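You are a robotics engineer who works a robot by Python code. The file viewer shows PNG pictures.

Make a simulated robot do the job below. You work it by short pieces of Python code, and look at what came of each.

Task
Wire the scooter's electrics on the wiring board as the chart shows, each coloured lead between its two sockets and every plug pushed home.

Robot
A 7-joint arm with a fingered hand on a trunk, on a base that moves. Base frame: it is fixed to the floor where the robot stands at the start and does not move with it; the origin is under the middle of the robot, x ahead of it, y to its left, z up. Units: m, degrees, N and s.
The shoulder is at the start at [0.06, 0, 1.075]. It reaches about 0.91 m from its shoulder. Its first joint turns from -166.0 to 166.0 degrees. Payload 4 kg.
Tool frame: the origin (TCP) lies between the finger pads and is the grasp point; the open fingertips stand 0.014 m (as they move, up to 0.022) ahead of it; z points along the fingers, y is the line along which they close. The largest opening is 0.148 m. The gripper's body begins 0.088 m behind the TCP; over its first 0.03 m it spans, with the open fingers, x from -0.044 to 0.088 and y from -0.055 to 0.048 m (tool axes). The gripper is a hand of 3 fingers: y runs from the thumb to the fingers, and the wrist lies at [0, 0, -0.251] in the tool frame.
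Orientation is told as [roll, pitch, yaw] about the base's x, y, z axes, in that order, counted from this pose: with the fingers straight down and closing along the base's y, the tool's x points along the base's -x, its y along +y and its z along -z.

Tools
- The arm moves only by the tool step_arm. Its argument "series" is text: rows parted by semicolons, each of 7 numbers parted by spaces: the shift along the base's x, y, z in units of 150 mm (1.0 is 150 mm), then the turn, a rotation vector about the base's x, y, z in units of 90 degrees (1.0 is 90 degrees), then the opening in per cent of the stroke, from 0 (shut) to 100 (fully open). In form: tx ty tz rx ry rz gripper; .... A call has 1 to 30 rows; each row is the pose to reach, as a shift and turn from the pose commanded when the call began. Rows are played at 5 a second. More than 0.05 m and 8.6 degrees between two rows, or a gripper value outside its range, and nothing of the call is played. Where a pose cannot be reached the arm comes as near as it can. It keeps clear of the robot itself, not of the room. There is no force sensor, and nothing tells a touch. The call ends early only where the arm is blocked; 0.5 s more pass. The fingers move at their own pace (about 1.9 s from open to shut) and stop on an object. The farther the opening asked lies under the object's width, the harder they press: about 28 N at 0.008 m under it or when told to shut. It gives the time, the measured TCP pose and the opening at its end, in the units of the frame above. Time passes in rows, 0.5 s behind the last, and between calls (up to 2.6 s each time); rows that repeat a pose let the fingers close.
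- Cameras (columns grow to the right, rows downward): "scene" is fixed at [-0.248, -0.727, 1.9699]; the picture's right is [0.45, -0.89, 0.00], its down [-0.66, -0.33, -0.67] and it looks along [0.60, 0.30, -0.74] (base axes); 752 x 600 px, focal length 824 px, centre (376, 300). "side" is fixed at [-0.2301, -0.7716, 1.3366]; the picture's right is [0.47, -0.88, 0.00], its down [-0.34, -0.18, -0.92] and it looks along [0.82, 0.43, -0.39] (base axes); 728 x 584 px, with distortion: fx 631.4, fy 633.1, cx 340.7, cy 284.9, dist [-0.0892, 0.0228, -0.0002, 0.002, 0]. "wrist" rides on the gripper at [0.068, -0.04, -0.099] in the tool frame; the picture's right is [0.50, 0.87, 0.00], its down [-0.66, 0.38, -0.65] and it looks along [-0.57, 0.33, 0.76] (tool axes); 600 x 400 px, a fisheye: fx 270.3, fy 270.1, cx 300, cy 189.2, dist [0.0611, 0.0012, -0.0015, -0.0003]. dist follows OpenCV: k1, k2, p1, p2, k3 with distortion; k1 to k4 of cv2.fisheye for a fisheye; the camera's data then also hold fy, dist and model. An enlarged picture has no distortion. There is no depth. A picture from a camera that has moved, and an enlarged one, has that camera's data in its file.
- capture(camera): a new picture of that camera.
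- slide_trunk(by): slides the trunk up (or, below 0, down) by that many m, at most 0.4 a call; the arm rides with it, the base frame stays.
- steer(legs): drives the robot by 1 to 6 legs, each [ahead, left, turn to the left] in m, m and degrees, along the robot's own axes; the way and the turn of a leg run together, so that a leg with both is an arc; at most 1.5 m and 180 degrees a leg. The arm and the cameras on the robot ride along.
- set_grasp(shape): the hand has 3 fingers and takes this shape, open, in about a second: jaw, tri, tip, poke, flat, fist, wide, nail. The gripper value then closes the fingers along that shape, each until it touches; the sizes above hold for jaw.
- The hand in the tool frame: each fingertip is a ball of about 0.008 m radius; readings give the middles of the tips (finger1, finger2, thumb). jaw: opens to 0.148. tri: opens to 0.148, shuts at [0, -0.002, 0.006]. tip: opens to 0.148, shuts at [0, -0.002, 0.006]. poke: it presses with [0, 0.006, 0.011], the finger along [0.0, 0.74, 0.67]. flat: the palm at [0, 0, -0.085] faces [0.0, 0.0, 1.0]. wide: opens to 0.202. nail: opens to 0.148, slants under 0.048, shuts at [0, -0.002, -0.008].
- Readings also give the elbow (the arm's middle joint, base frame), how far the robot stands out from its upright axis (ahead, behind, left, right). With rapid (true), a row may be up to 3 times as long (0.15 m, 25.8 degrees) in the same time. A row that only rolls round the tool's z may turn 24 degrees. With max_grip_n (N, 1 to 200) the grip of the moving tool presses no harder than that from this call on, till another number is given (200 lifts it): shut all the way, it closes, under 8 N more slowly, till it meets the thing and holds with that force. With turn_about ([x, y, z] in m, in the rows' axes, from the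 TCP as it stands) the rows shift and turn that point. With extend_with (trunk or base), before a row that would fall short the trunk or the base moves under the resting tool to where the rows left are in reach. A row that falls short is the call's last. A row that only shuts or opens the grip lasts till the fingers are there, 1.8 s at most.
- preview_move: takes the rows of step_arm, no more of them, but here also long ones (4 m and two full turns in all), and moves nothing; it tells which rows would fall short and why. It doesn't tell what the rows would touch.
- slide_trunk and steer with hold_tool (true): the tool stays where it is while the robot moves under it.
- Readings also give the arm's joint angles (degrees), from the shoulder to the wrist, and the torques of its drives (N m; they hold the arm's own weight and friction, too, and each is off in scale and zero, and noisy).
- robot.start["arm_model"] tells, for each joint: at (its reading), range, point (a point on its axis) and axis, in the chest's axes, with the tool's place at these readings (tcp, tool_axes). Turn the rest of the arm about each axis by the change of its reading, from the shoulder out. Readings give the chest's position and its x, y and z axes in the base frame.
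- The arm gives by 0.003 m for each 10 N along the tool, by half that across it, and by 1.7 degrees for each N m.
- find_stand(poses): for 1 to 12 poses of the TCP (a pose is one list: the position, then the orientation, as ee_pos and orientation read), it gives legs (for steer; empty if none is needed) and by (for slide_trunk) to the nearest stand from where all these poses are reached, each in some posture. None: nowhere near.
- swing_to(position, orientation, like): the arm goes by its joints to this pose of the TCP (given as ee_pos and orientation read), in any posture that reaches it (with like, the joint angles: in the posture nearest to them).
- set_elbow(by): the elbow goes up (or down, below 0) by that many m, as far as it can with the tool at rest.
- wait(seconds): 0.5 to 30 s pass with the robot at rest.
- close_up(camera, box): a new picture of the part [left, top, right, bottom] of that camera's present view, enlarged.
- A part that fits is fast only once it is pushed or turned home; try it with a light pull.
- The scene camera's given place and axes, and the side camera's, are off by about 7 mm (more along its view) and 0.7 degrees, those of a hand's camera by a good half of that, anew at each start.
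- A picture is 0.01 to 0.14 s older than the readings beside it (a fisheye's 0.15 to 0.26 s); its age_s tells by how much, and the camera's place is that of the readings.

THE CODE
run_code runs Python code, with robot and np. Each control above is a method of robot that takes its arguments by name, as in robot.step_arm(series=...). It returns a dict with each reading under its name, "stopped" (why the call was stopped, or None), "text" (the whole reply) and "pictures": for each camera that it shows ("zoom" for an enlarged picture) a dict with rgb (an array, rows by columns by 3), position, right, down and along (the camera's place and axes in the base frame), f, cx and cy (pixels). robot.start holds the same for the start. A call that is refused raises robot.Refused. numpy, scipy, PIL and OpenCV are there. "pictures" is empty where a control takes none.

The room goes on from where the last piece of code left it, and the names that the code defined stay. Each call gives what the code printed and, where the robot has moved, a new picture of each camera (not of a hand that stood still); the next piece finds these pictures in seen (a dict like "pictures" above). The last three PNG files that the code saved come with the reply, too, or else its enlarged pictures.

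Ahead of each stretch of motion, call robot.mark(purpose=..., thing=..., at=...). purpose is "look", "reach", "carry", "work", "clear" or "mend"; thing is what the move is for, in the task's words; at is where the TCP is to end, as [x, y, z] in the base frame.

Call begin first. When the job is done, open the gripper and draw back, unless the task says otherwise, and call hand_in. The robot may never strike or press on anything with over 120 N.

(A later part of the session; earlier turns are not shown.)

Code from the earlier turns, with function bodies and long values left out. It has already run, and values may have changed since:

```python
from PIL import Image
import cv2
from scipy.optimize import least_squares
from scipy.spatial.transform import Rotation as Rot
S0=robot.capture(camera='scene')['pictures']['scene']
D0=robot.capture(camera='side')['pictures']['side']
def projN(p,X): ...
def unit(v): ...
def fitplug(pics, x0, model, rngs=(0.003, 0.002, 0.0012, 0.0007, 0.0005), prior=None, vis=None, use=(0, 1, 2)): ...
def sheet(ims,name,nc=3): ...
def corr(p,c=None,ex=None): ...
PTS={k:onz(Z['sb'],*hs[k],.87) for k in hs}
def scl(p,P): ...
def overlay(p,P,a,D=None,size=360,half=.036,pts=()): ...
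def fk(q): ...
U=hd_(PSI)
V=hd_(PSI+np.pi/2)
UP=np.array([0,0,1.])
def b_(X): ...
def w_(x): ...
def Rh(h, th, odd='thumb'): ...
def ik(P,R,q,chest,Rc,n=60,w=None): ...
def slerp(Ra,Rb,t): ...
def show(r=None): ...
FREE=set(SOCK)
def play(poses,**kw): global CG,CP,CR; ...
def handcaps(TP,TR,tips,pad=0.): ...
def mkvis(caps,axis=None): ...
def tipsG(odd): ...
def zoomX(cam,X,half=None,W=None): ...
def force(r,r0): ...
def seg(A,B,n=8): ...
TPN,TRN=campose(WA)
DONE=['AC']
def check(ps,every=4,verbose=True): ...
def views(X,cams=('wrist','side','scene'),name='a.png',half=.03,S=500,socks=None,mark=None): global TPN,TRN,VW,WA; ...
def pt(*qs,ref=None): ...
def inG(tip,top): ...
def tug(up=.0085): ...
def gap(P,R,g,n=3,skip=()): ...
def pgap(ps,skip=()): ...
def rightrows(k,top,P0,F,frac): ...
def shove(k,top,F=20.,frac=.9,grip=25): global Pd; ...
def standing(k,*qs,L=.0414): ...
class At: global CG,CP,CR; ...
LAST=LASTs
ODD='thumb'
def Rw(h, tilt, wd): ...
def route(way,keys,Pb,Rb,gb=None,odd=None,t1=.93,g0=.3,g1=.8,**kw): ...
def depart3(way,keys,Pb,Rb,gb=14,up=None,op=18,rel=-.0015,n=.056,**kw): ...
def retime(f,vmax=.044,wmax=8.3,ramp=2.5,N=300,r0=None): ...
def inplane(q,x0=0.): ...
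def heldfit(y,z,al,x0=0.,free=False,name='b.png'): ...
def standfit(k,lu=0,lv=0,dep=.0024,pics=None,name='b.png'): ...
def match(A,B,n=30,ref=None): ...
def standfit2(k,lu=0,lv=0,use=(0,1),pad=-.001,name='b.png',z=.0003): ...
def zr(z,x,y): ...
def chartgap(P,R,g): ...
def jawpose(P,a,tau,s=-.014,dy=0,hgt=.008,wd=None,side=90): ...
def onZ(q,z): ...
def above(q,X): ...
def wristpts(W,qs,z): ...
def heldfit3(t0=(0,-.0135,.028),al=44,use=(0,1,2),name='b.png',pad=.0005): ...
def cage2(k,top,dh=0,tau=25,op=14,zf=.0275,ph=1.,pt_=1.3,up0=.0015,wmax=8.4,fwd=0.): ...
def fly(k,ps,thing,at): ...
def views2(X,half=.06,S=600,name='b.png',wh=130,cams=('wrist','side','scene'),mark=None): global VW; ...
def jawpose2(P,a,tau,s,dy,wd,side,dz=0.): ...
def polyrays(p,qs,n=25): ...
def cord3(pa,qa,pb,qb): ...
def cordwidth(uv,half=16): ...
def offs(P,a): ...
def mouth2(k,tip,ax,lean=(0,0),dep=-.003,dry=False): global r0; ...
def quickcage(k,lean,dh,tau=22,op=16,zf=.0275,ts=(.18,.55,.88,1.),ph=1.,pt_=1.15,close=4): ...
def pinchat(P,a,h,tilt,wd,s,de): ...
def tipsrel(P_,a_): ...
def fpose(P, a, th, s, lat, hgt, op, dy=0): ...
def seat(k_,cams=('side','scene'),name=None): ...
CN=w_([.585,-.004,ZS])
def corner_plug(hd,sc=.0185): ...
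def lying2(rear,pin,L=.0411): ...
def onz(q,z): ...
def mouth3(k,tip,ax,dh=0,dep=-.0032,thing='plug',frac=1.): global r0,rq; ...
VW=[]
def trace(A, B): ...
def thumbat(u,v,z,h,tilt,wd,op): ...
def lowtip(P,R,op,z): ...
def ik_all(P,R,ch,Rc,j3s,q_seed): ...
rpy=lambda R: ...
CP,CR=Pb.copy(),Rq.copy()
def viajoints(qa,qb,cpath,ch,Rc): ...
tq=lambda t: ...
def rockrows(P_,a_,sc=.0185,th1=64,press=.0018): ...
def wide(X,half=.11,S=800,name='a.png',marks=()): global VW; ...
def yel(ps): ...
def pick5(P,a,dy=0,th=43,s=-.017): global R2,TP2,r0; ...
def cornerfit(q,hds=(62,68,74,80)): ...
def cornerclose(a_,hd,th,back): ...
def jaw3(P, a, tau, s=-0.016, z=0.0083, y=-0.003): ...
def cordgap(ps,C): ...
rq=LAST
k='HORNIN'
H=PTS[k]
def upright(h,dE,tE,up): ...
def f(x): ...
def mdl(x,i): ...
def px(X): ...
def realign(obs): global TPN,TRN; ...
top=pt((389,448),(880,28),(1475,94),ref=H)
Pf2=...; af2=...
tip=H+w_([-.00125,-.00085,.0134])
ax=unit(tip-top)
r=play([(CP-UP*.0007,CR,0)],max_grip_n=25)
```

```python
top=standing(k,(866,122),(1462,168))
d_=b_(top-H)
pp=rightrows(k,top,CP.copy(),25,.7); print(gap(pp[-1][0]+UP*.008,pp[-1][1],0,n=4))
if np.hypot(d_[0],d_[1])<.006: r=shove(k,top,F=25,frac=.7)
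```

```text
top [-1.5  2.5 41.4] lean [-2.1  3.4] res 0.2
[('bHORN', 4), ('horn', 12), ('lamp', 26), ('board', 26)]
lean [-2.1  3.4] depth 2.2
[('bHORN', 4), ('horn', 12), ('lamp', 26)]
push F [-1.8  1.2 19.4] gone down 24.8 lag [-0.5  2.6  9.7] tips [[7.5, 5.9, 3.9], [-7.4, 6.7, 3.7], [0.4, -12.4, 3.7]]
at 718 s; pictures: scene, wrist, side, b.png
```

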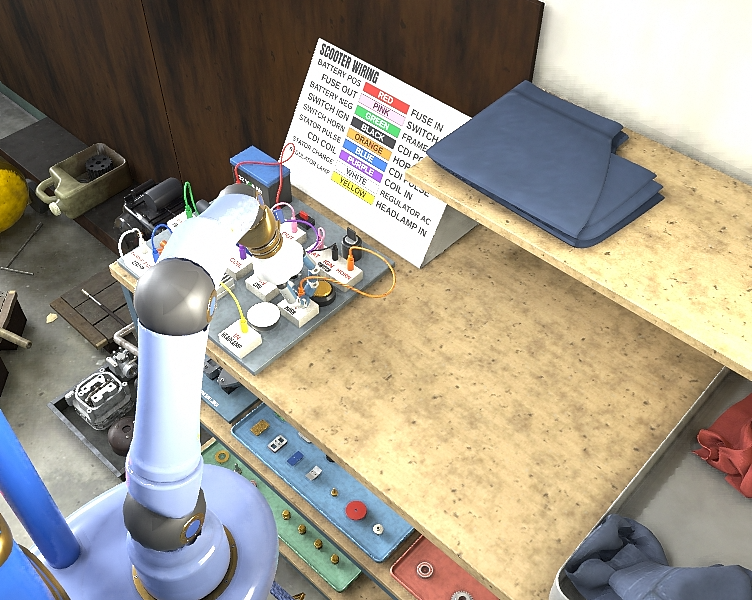

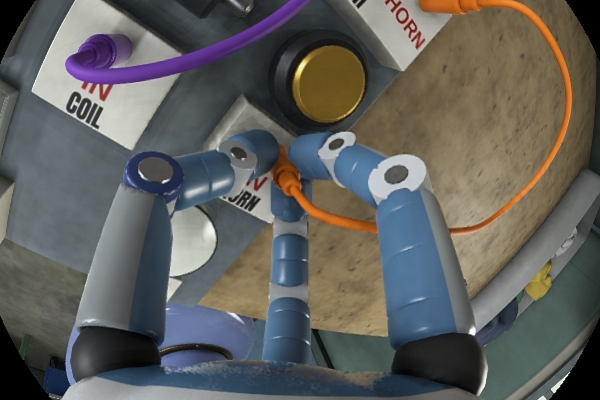

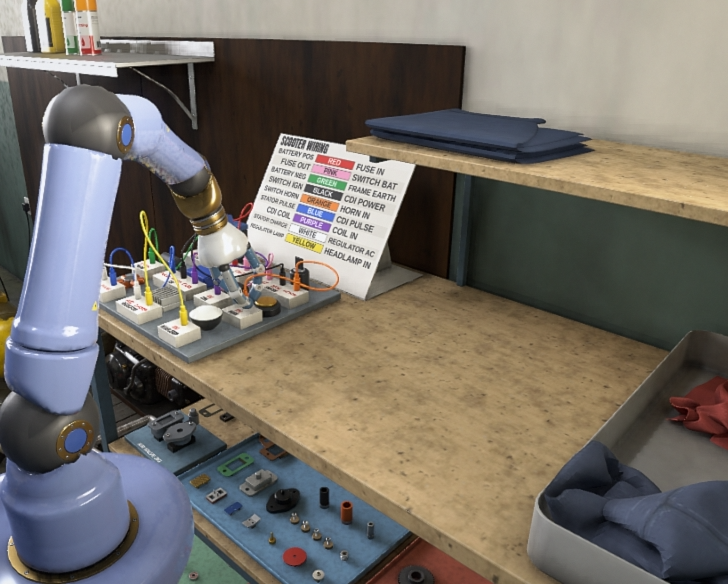

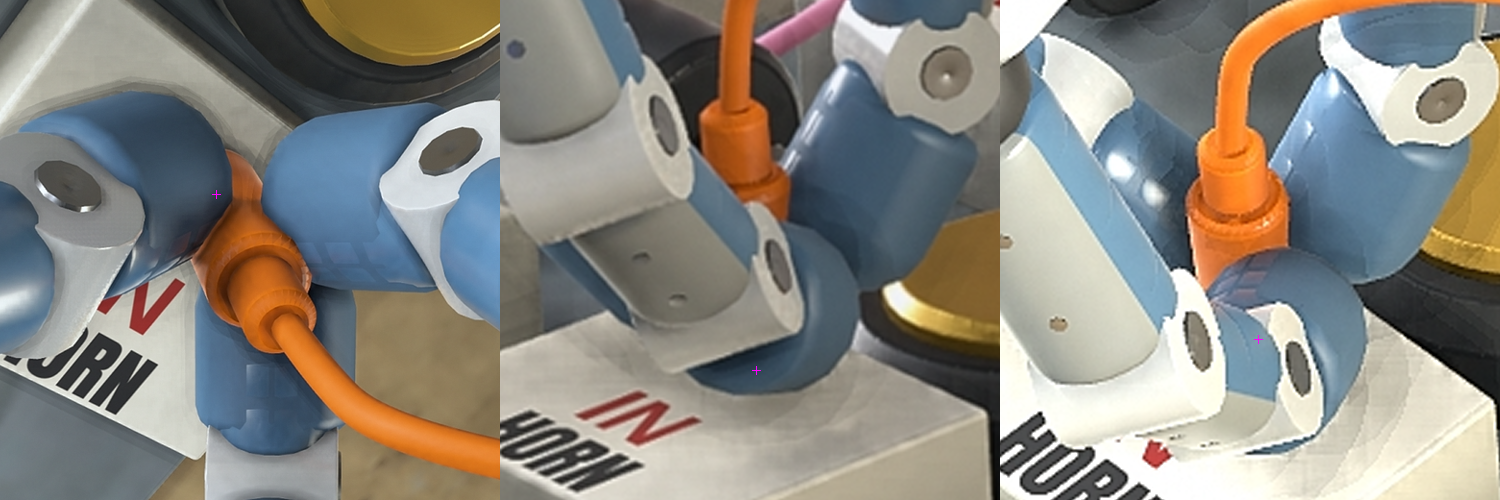

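```python
t_=pt((733,113),(1235,148),ref=H)
def topfit():
    pics=[zoomX(c,H+UP*.02) for c in ('side','scene')]; vis=mkvis(handcaps(CP+UP*(np.array(LAST['ee_pos'])-CP)[2],CR,LAST['fingertips'],0))
    x,m,n,E=fitplug(pics,np.zeros(5),mdl,rngs=(.001,.0007,.0005),prior=lambda x:x[2:4]/.0003,vis=vis); P,a,_=mdl(x,0)
    print('lean',np.degrees(x[:2]).round(1),'front',(x[2:]*1000).round(2),round(m,2),n); sheet([overlay(p,P,a,size=500,half=.028) for p in pics],'a.png',2)
topfit()
```

```text
point [-0.4  0.8 33.8] miss [0.2 0.2]
lean [-2.1 -0.2] front [0.   0.   0.41] 0.07 23
at 718 s; pictures: a.png
```

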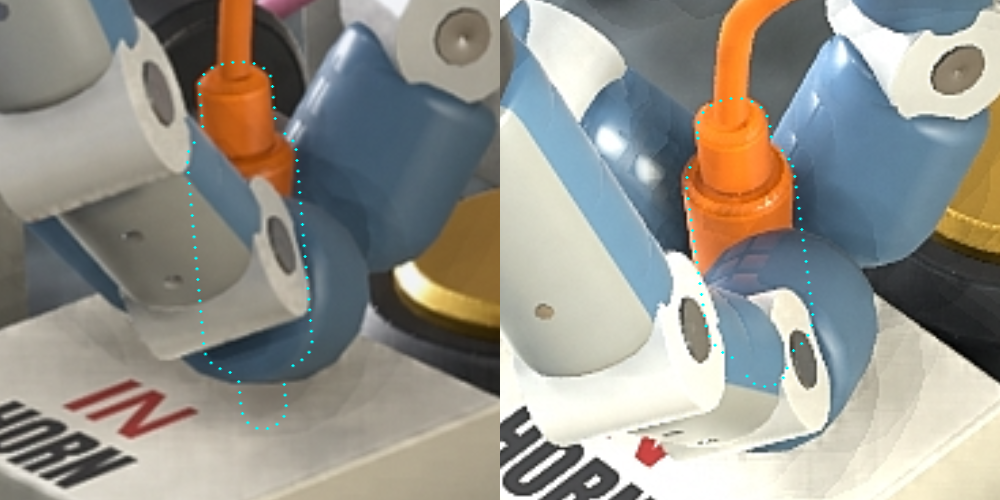

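```python
tug(.0104)
views(H+UP*.016,half=.03,mark=H,name='b.png')
```

```text
pull F [-1.   1.8 -0.8] rose -1.0 lag [-0.3  1.1 -1.7]
at 719 s; pictures: scene, wrist, side, b.png
```

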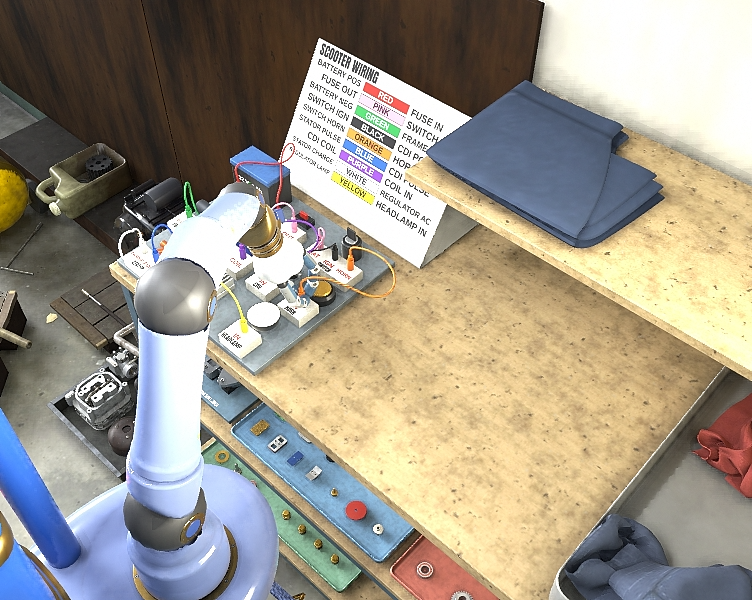

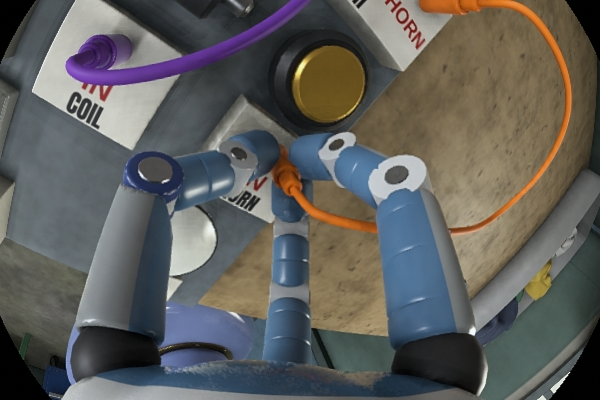

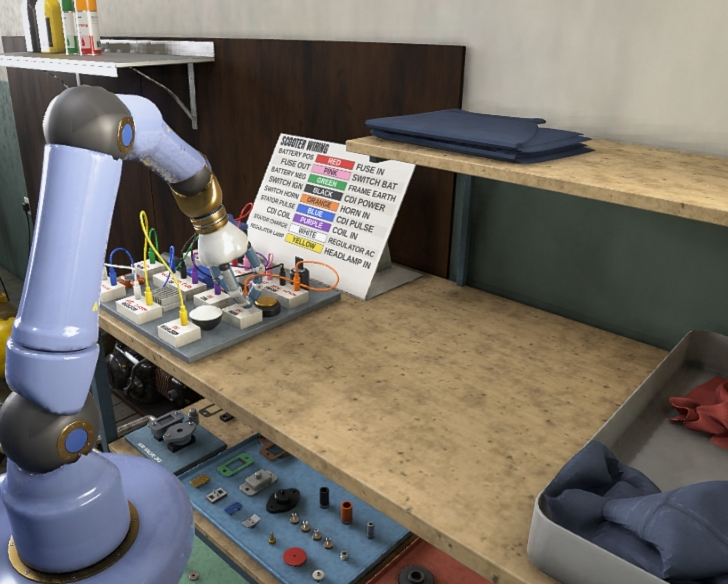

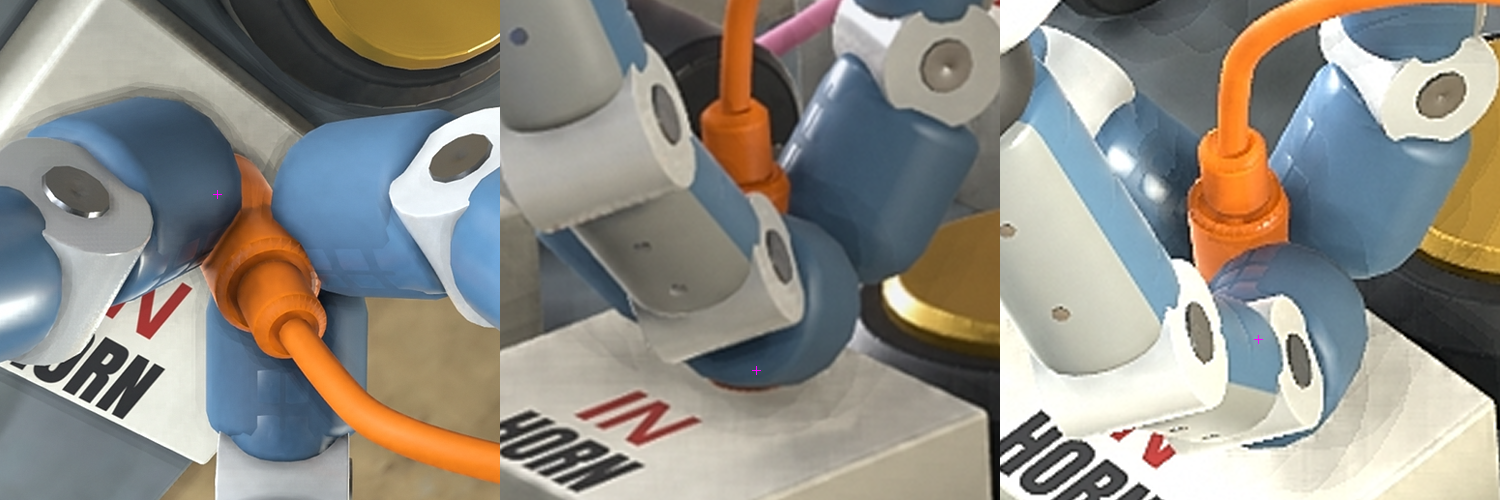

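```python
ch=np.array(LAST['chest position']); Rc_=np.array(LAST['chest axes']).T
SK=DONE+['HORNIN']; camP=[corr(S0)['position'],corr(D0)['position']]
def hidden(q):
    p,R,pts,ax=fk(q); X=np.vstack([seg(pts[1],pts[3],14),seg(pts[3],pts[5],14),seg(pts[5],p,10)])@Rc_.T+ch; r=np.r_[np.full(14,.06),np.linspace(.058,.045,14),np.full(10,.06)]; out=[]
    for o in camP:
        hid=[]
        for s in SK:
            d=unit(PTS[s]+UP*.015-o); e=X-o; dist=np.linalg.norm(e-np.outer(e@d,d),axis=1)
            if (dist<r).any(): hid.append(s)
        out.append(hid)
    return out
q0=np.array(LAST['joint angles'])
for T in [(.55,-.30,1.02),(.55,-.38,1.02),(.52,-.42,1.0),(.5,-.45,1.02),(.6,-.42,1.0),(.5,-.1,1.15),(.5,.0,1.18),(.45,.1,1.15),(.42,.05,1.15),(.55,.1,1.15)]:
    R=Rh(105,0); q=q0.copy()
    for t in np.linspace(0,1,8)[1:]: q,e,el=ik(CP+(w_(T)-CP)*t,slerp(CR,R,t),q,ch,Rc_,30)
    print(T,np.round(q),round(e,4),hidden(q))
```

```text
(0.55, -0.3, 1.02) [28.  5.  7. 87. -1. 88. 54.] 0.0 [['AC', 'HEADIN', 'LAMP', 'SBAT', 'COILIN', 'SIGN', 'SHORN', 'HORNIN'], ['CHARGE', 'SPULSE']]
(0.55, -0.38, 1.02) [34. 12.  3. 79. -1. 90. 44.] 0.0001 [['HEADIN', 'SHORN', 'HORNIN'], ['CHARGE', 'SPULSE']]
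(0.52, -0.42, 1.0) [36. 11. -3. 83.  1. 86. 37.] 0.0001 [['HEADIN', 'HORNIN'], ['CHARGE', 'SPULSE']]
(0.5, -0.45, 1.02) [38. 12. -7. 78.  1. 90. 31.] 0.0001 [['HEADIN'], ['CHARGE', 'SPULSE']]
(0.6, -0.42, 1.0) [37. 24.  7. 65. -3. 91. 44.] 0.0 [['HEADIN'], ['AC', 'CHARGE', 'CPULSE', 'SPULSE', 'LAMP', 'EARTH']]
(0.5, -0.1, 1.15) [ 10.  -1.  20.  70.   0. 111.  85.] 0.0 [['AC', 'CHARGE', 'FIN', 'BPOS', 'CPULSE', 'SPULSE', 'LAMP', 'BNEG', 'EARTH', 'SBAT', 'CPOWER', 'COILIN', 'FOUT'], []]
(0.5, 0.0, 1.18) [ -5.  10.  28.  52.  -5. 115. 106.] 0.0311 [['AC', 'CHARGE', 'BPOS', 'CPULSE', 'SPULSE', 'LAMP', 'BNEG', 'EARTH'], ['CHARGE']]
(0.45, 0.1, 1.15) [-16.  10.  36.  59.  -6. 113. 125.] 0.0 [['AC', 'CHARGE', 'SPULSE', 'EARTH'], ['CHARGE']]
(0.42, 0.05, 1.15) [ -6.  -3.  33.  71.   1. 111. 115.] 0.0 [['CHARGE', 'CPULSE', 'SPULSE', 'EARTH'], []]
(0.55, 0.1, 1.15) [-31.  34.  20.  16. -15. 115. 113.] 0.101 [['AC', 'CHARGE', 'CPULSE', 'SPULSE', 'LAMP', 'EARTH'], ['CHARGE', 'SPULSE']]
at 719 s; pictures: none, as the robot has not moved
```

```python
P0=CP-UP*.001; pre=[(P0,CR,8),(P0+UP*.004,CR,13),(P0+UP*.016,CR,16),(P0+UP*.040,CR,17)]
way=[(.613,.027,.962),(.58,-.035,1.005),(.535,-.21,1.025)]
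Pe_=w_([.51,-.42,1.02]); Re_=Rh(105,0)
with At(*pre[-1]):
    rt=route(way,[],Pe_,Re_,gb=100,t1=.8,g0=.2,g1=.95,r0=.8,vmax=.044)
ps=pre+rt; check(ps,every=3); pgap(ps); print(yel(ps))
if min(yel(ps))>20:
    robot.mark(purpose='clear',thing='orange plug in HORN IN; the wiring is finished',at=Pe_.tolist())
    r=play(ps); DONE.append(k); FREE.remove(k); show()
```

```text
2 [ -8  14  27 102 -28  57 123] [0.622 0.023 0.895] 0.19
   5 [ -4  10  29  91 -17  73 111] [0.603 0.013 0.981] 0.163
   8 [10 -1 21 94 -3 82 86] [ 0.558 -0.102  1.019] 0.15
   11 [21 -2  9 94  0 87 63] [ 0.532 -0.229  1.025] 0.169
   14 [31  4 -1 87  0 88 44] [ 0.516 -0.359  1.022] 0.183
   17 [35 10 -4 81  1 89 35] [ 0.51 -0.42  1.02] 0.189
rows 18 ik err 0.0001 shelf gap 0.147 joint margin 26 lowest [41, 44, 56, 79, 106, 143, 162, 174, 182, 186, 188, 189, 189, 188, 187, 186, 185, 185]
least gap ('bHORN', 5) at row 0 of 18 [5, 8, 19, 43, 64, 100, 120, 138, 159, 183, 209, 231, 256, 258, 217, 186, 170, 165]
[62, 64, 72, 74, 76, 95, 110, 134, 163, 193, 225, 258, 292, 327, 362, 390, 410, 416]
t 723.0 tcp(b) [ 0.5095 -0.4194  1.0206] ori [-0.2, 0.0, 178.9] open 0.141 q [32.2, 9.7, -8.1, 81.2, 1.5, 89.3, 35.2] elbow [ 0.2603 -0.2103  1.2413] chest [ 0.1253 -0.1583  0.9141]
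tips [ 70.7  40.5   5.6 -71.2  40.9   6.   -0.8 -80.9   6.4] tau [-0.39, -15.08, 0.02, -5.1, -0.01, -0.02, -0.01]
at 723 s; pictures: scene, wrist, side
```

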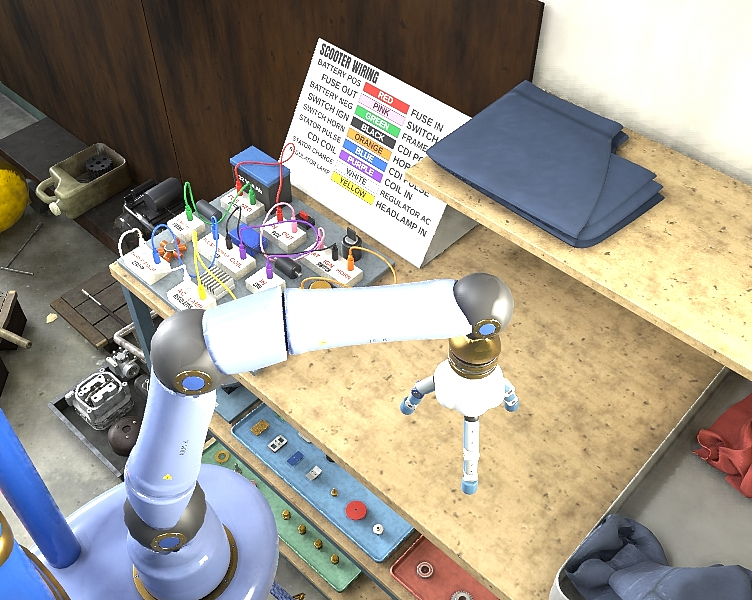

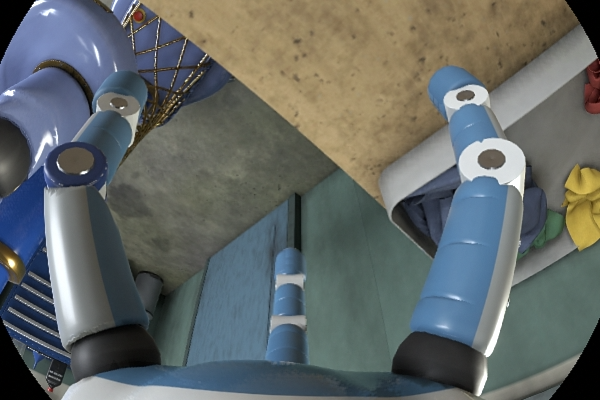

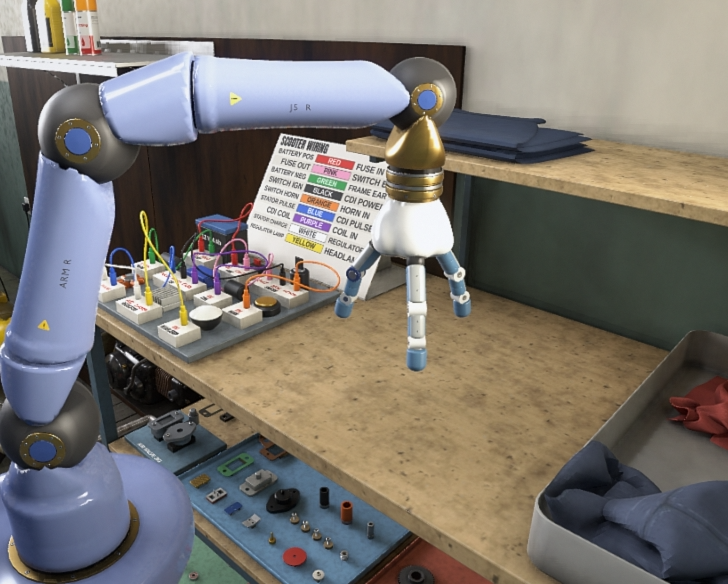

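```python
order=['BPOS','FIN','FOUT','SBAT','BNEG','EARTH','SIGN','CPOWER','SHORN','HORNIN','SPULSE','CPULSE','CCOIL','COILIN','CHARGE','AC','LAMP','HEADIN']
ims=[]
for k_ in order:
    cams=('side',) if k_ in('HORNIN','HEADIN') else ('scene',) if k_=='CHARGE' else ('side','scene')
    o_=seat(k_,cams); im=o_[0].copy(); cv2.putText(im,k_,(5,20),0,.6,(255,255,0),2); ims.append(im)
sheet(ims,'a.png',6)
z=robot.close_up(camera='scene',box=[105,130,405,370])['pictures']['zoom']['rgb']; z2=robot.close_up(camera='side',box=[85,170,345,378])['pictures']['zoom']['rgb']
Image.fromarray(np.hstack([cv2.resize(z,(1000,800),interpolation=cv2.INTER_CUBIC),cv2.resize(z2,(1000,800),interpolation=cv2.INTER_CUBIC)])).save('b.png')
z=robot.close_up(camera='scene',box=[260,30,500,270])['pictures']['zoom']['rgb']; Image.fromarray(z).save('c.png')
```

```text
BPOS lean [1.5 1. ] front [-0.   -0.28 -0.2 ] 0.16 209
FIN lean [-0.1  1.5] front [ 0.07 -0.03  0.39] 0.13 184
FOUT lean [1.6 0.8] front [-0.02 -0.53 -0.12] 0.15 194
SBAT lean [-0.2 -0.4] front [ 0.02 -0.02 -0.25] 0.16 169
BNEG lean [0.4 0.8] front [ 0.03 -0.36 -0.36] 0.16 200
EARTH lean [0.2 1.2] front [-0.18 -0.52 -0.23] 0.16 196
SIGN lean [-0.3 -0.3] front [-0.4  -0.37  0.02] 0.07 190
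CPOWER lean [ 0.6 -0.5] front [-0.01 -0.38 -0.25] 0.02 193
SHORN lean [ 1.3 -0.5] front [-0.04 -0.25 -0.14] 0.13 190
HORNIN lean [1.5 1.1] front [ 0.16 -0.02 -0.5 ] 0.04 102
SPULSE lean [1.  0.9] front [-0.37 -0.93  0.09] 0.03 201
CPULSE lean [0.7 1.5] front [-0.03 -0.19 -0.5 ] 0.17 214
CCOIL lean [1.6 1. ] front [-0.02 -0.3  -0.47] 0.03 199
COILIN lean [1.  0.7] front [-0.3  -0.58 -0.12] 0.02 186
CHARGE lean [0.3 0.3] front [ 0.01 -0.01 -0.39] 0.16 68
AC lean [-0.6  1.3] front [ 0.25 -0.05 -0.41] 0.16 168
LAMP lean [0.3 0.2] front [ 0.02 -0.03 -0.26] 0.14 201
HEADIN lean [-0.8 -0.1] front [ 0.06 -0.02 -0.43] 0.02 102
at 723 s; pictures: a.png, b.png, c.png
```

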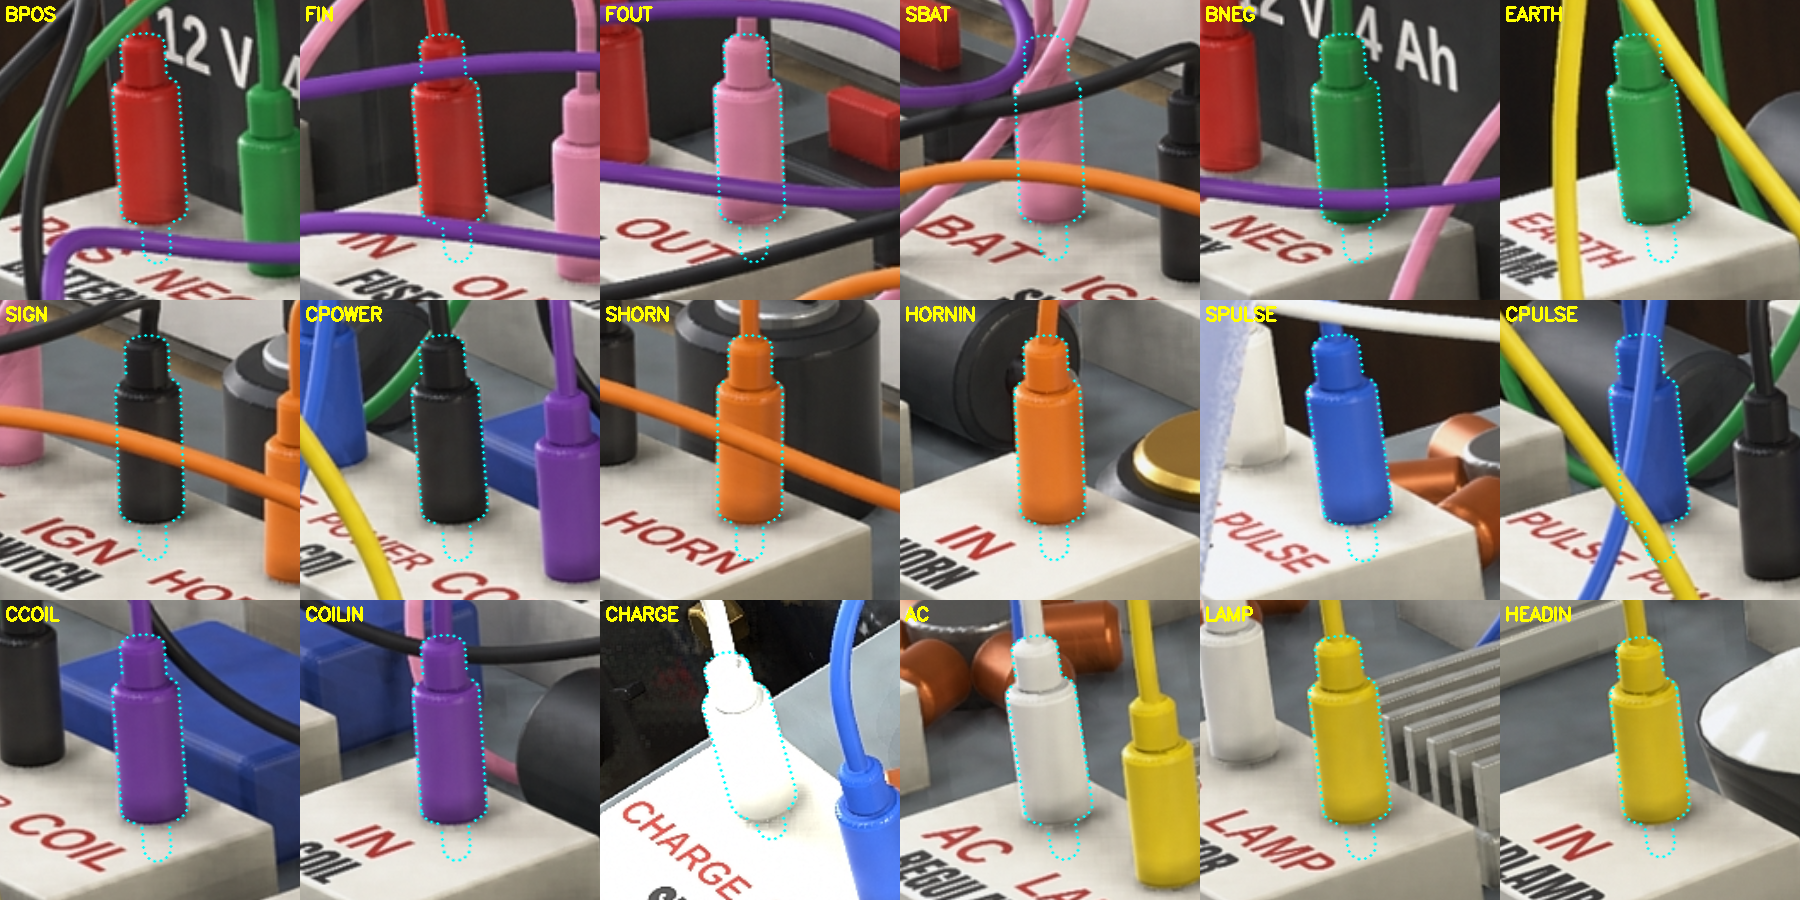

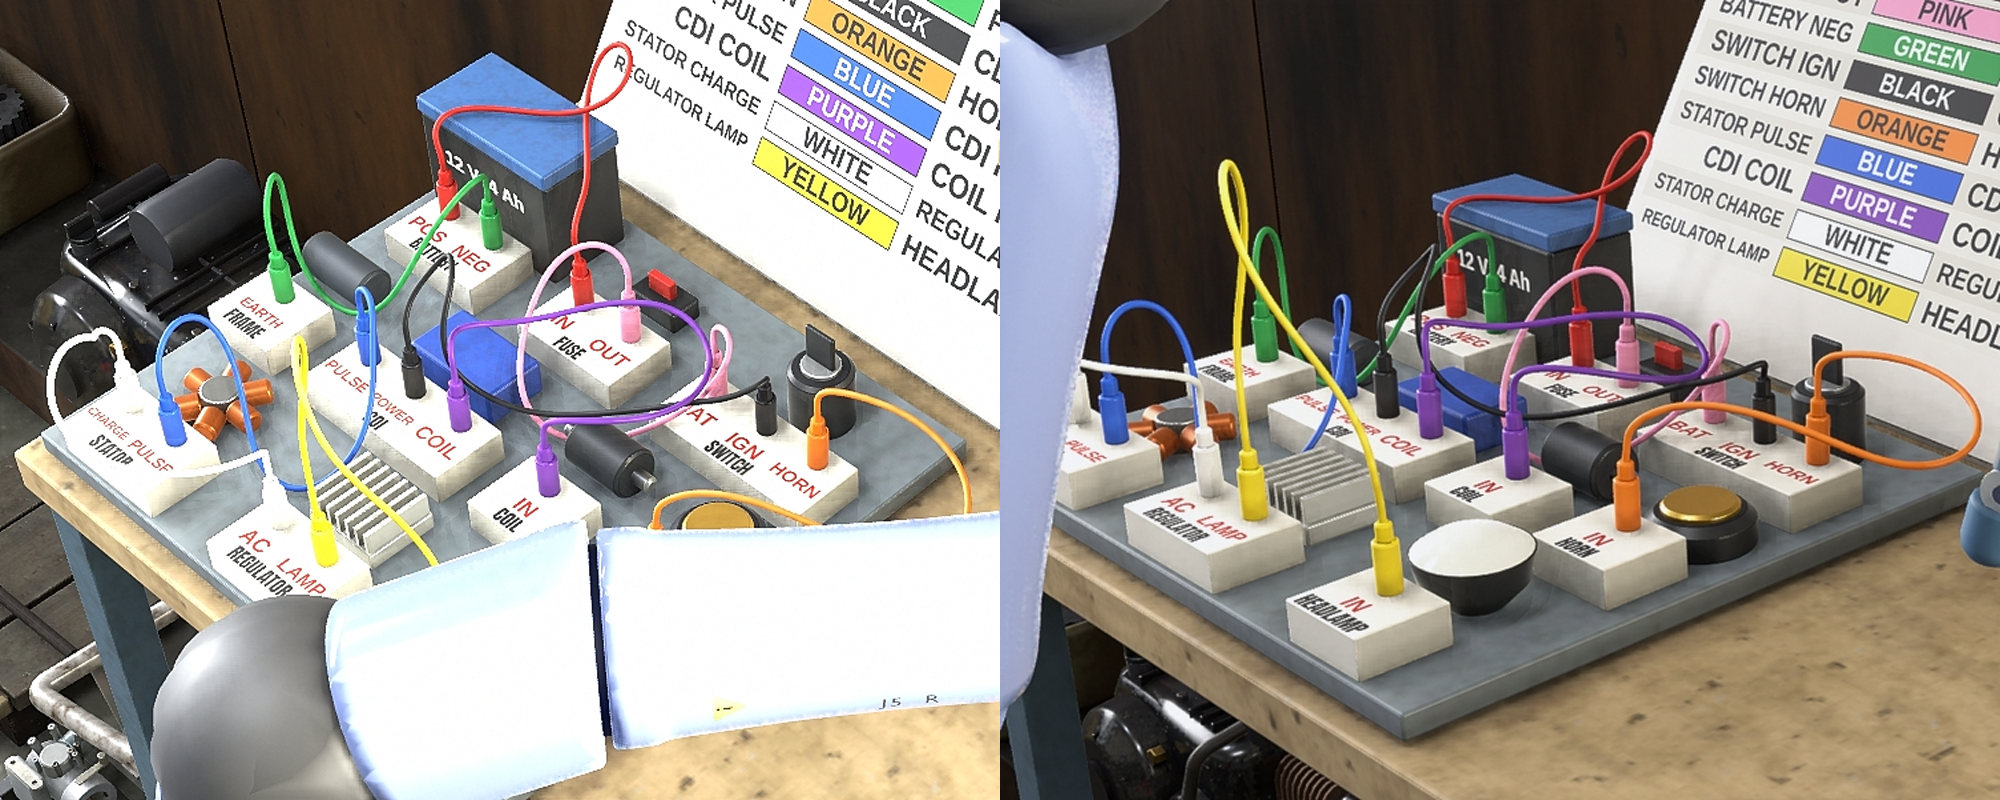

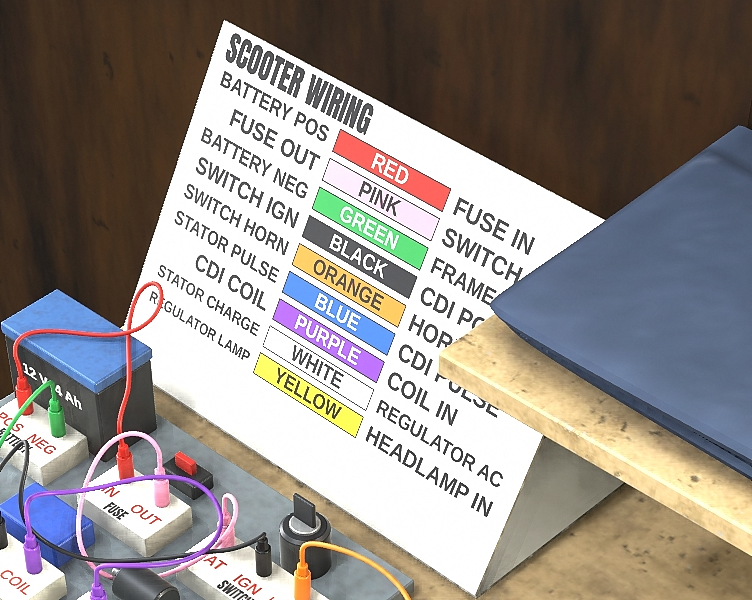

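```python
ims=[]
for cam in ('side','scene'):
    for k_ in ['BPOS','FIN','FOUT','SIGN']:
        seat(k_,(cam,))
        X=PTS[k_]+UP*.016; p=zoomX(cam,X,half=61); q=projN(p,X)[0]; sc=scl(p,X); h=.022*sc; S=480; kk=S/(2*h)
        M=np.array([[kk,0,-(q[0]-h)*kk+.5*kk-.5],[0,kk,-(q[1]-h)*kk+.5*kk-.5]]); im=cv2.warpAffine(p['rgb'],M,(S,S),flags=cv2.INTER_CUBIC)
        for t in np.linspace(0,2*np.pi,28):
            for zz in (0,.026):
                qq=(projN(p,PTS[k_]+UP*zz+.006*(U*np.cos(t)+V*np.sin(t)))[0]-(q-h))*kk-.5; cv2.circle(im,tuple(np.round(qq).astype(int)),1,(0,255,255),-1)
        ims.append(im)
sheet(ims,'a.png',4)
```

```text
BPOS lean [1.7 1.6] front [ 0.16 -0.02 -0.32] 0.18 115
FIN lean [0.2 2.1] front [ 0.13 -0.02  0.34] 0.2 97
FOUT lean [ 0.1 -1.1] front [ 0.29 -0.01  0.09] 0.18 105
SIGN lean [0.8 1.3] front [ 0.    0.   -0.36] 0.03 99
BPOS lean [1.8 1.2] front [ 0.13 -0.02 -0.52] 0.17 94
FIN lean [2.  3.9] front [ 0.04 -0.02 -1.  ] 0.03 88
FOUT lean [2.3 1.1] front [ 0.31 -0.01 -0.9 ] 0.14 90
SIGN lean [-0.1 -0.1] front [-0.04  0.03 -0.59] 0.01 91
at 723 s; pictures: a.png
```

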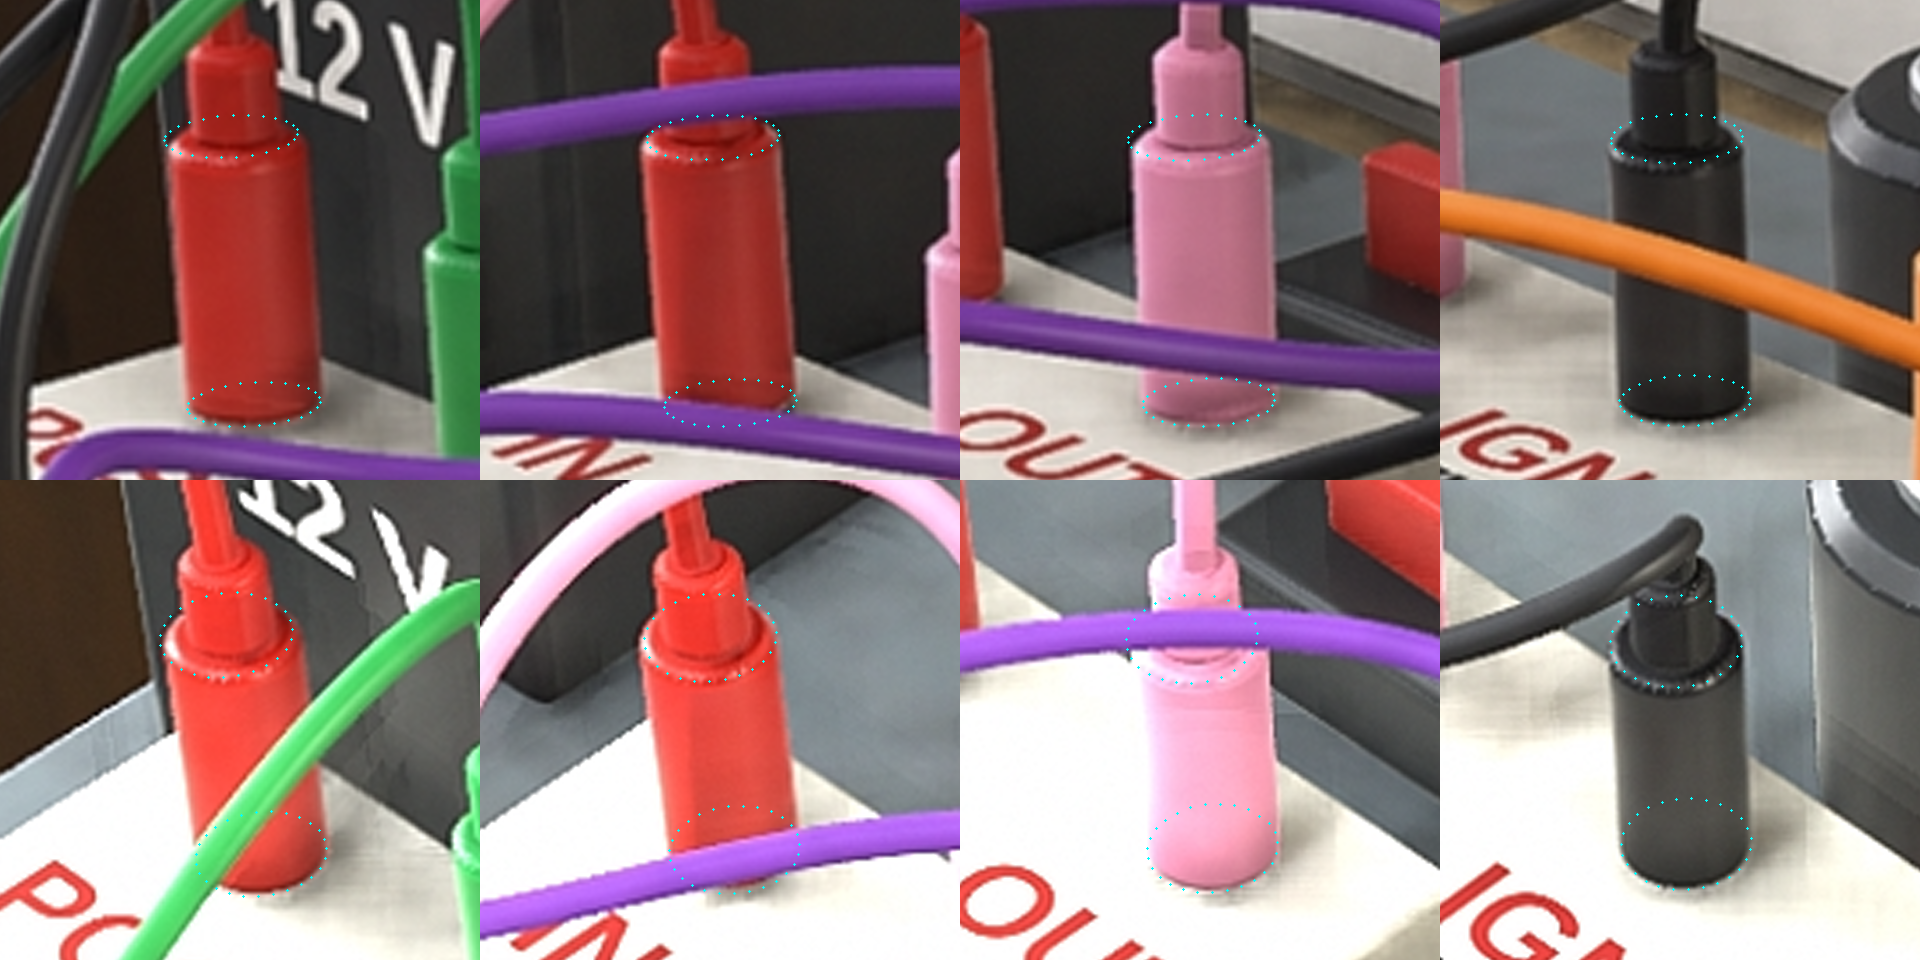

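```python
a=robot.start['pictures']['scene']['rgb']; b=robot.capture(camera='scene')['pictures']['scene']['rgb']
c=robot.start['pictures']['side']['rgb']; d=robot.capture(camera='side')['pictures']['side']['rgb']
Image.fromarray(np.hstack([a,b])).save('a.png')
cr=lambda im,x0,y0,x1,y1:cv2.resize(im[y0:y1,x0:x1],None,fx=5,fy=5,interpolation=cv2.INTER_CUBIC)
Image.fromarray(np.hstack([cr(a,270,190,430,300),cr(b,270,190,430,300)])).save('b.png')
Image.fromarray(np.hstack([c,d])).save('c.png')
```

```text
at 723 s; pictures: a.png, b.png, c.png
```

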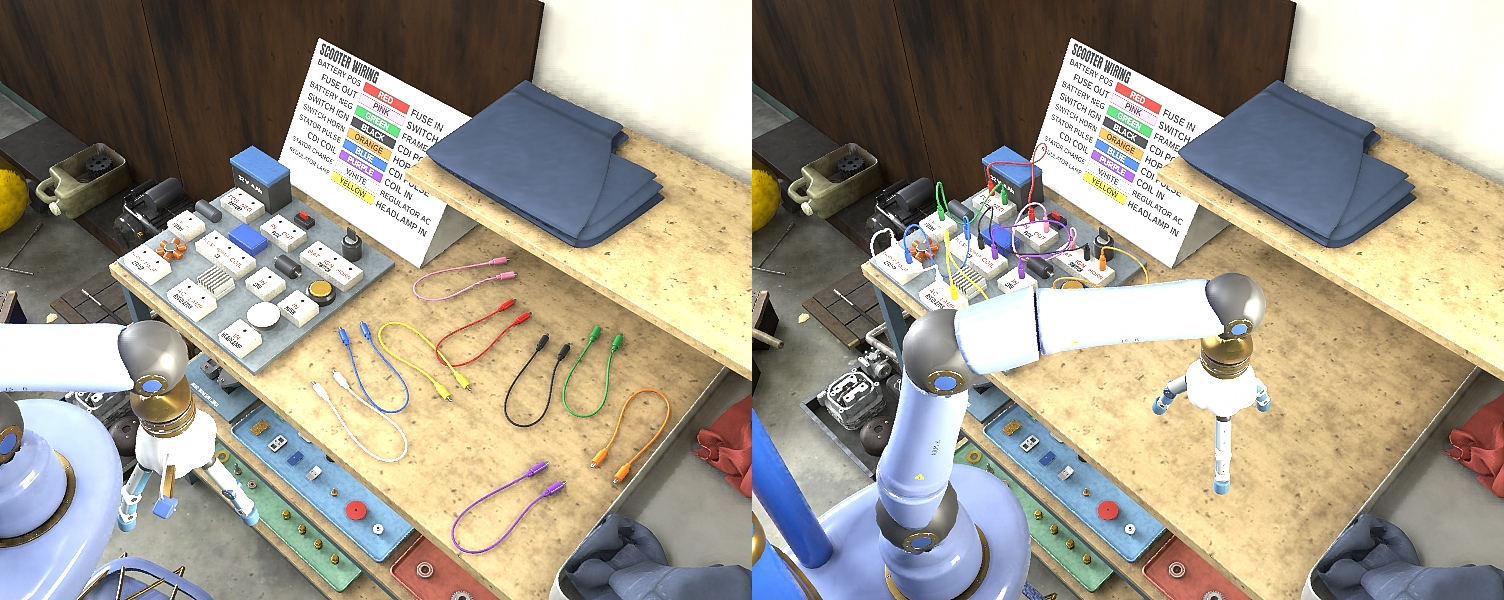

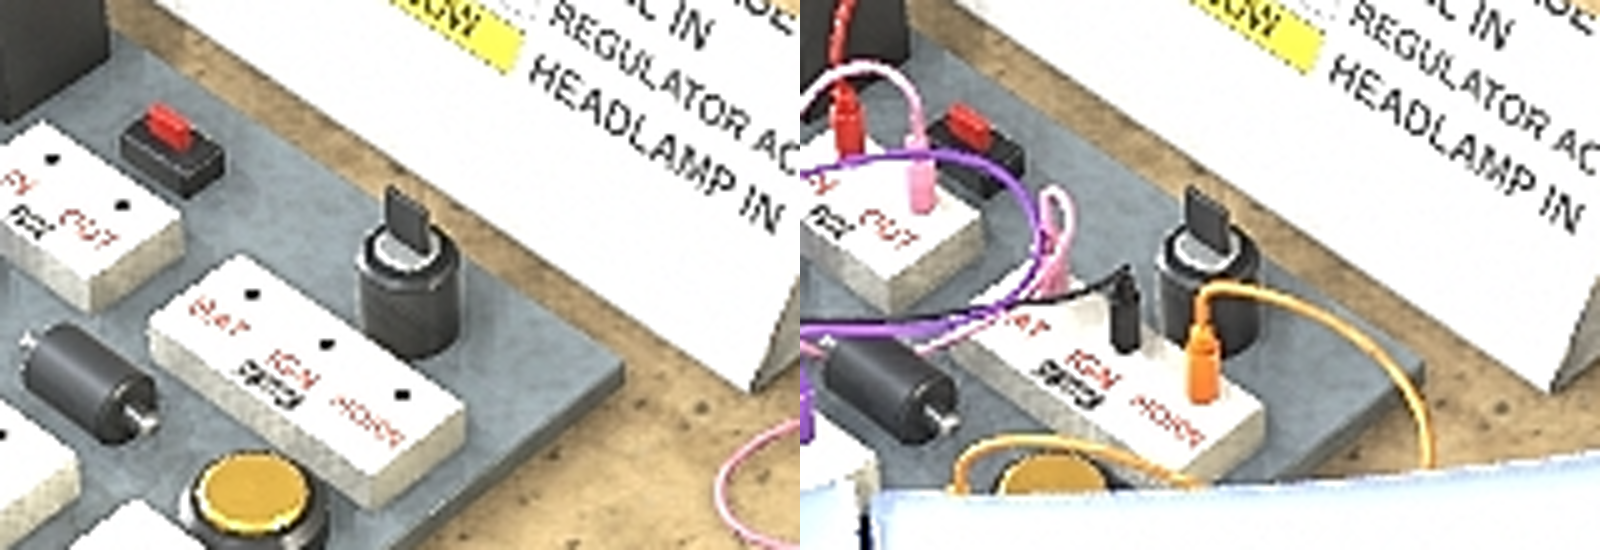

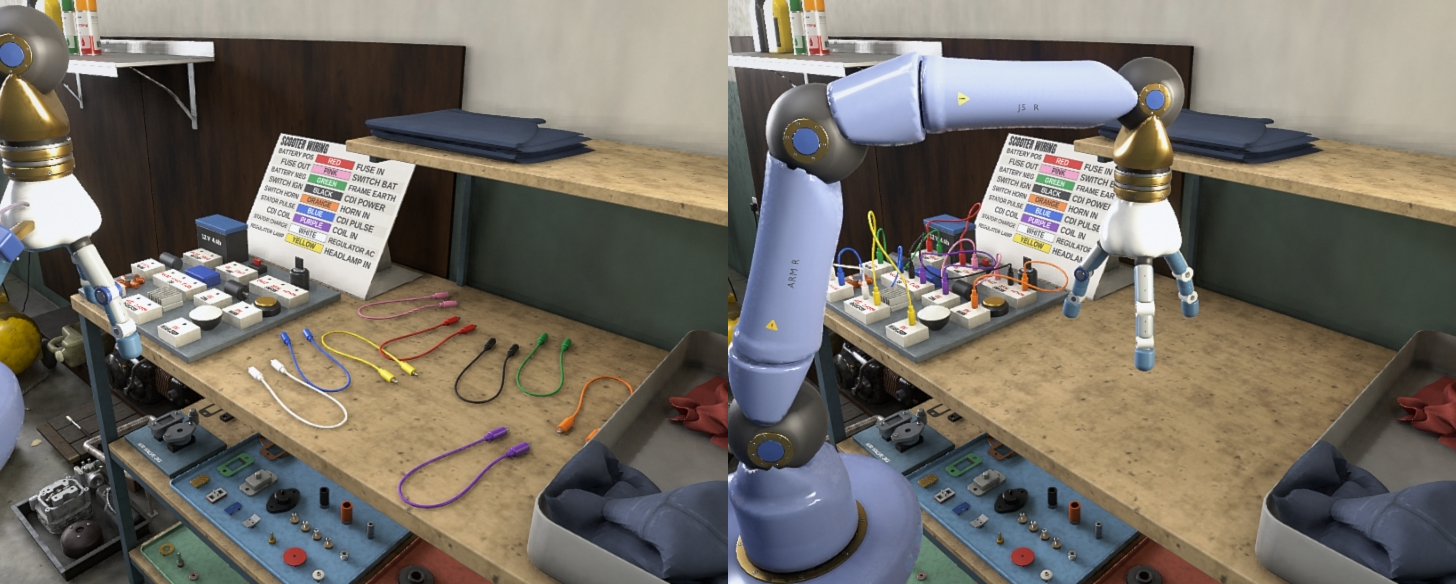

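Request:
hand_in()

```text
Handed in.
```

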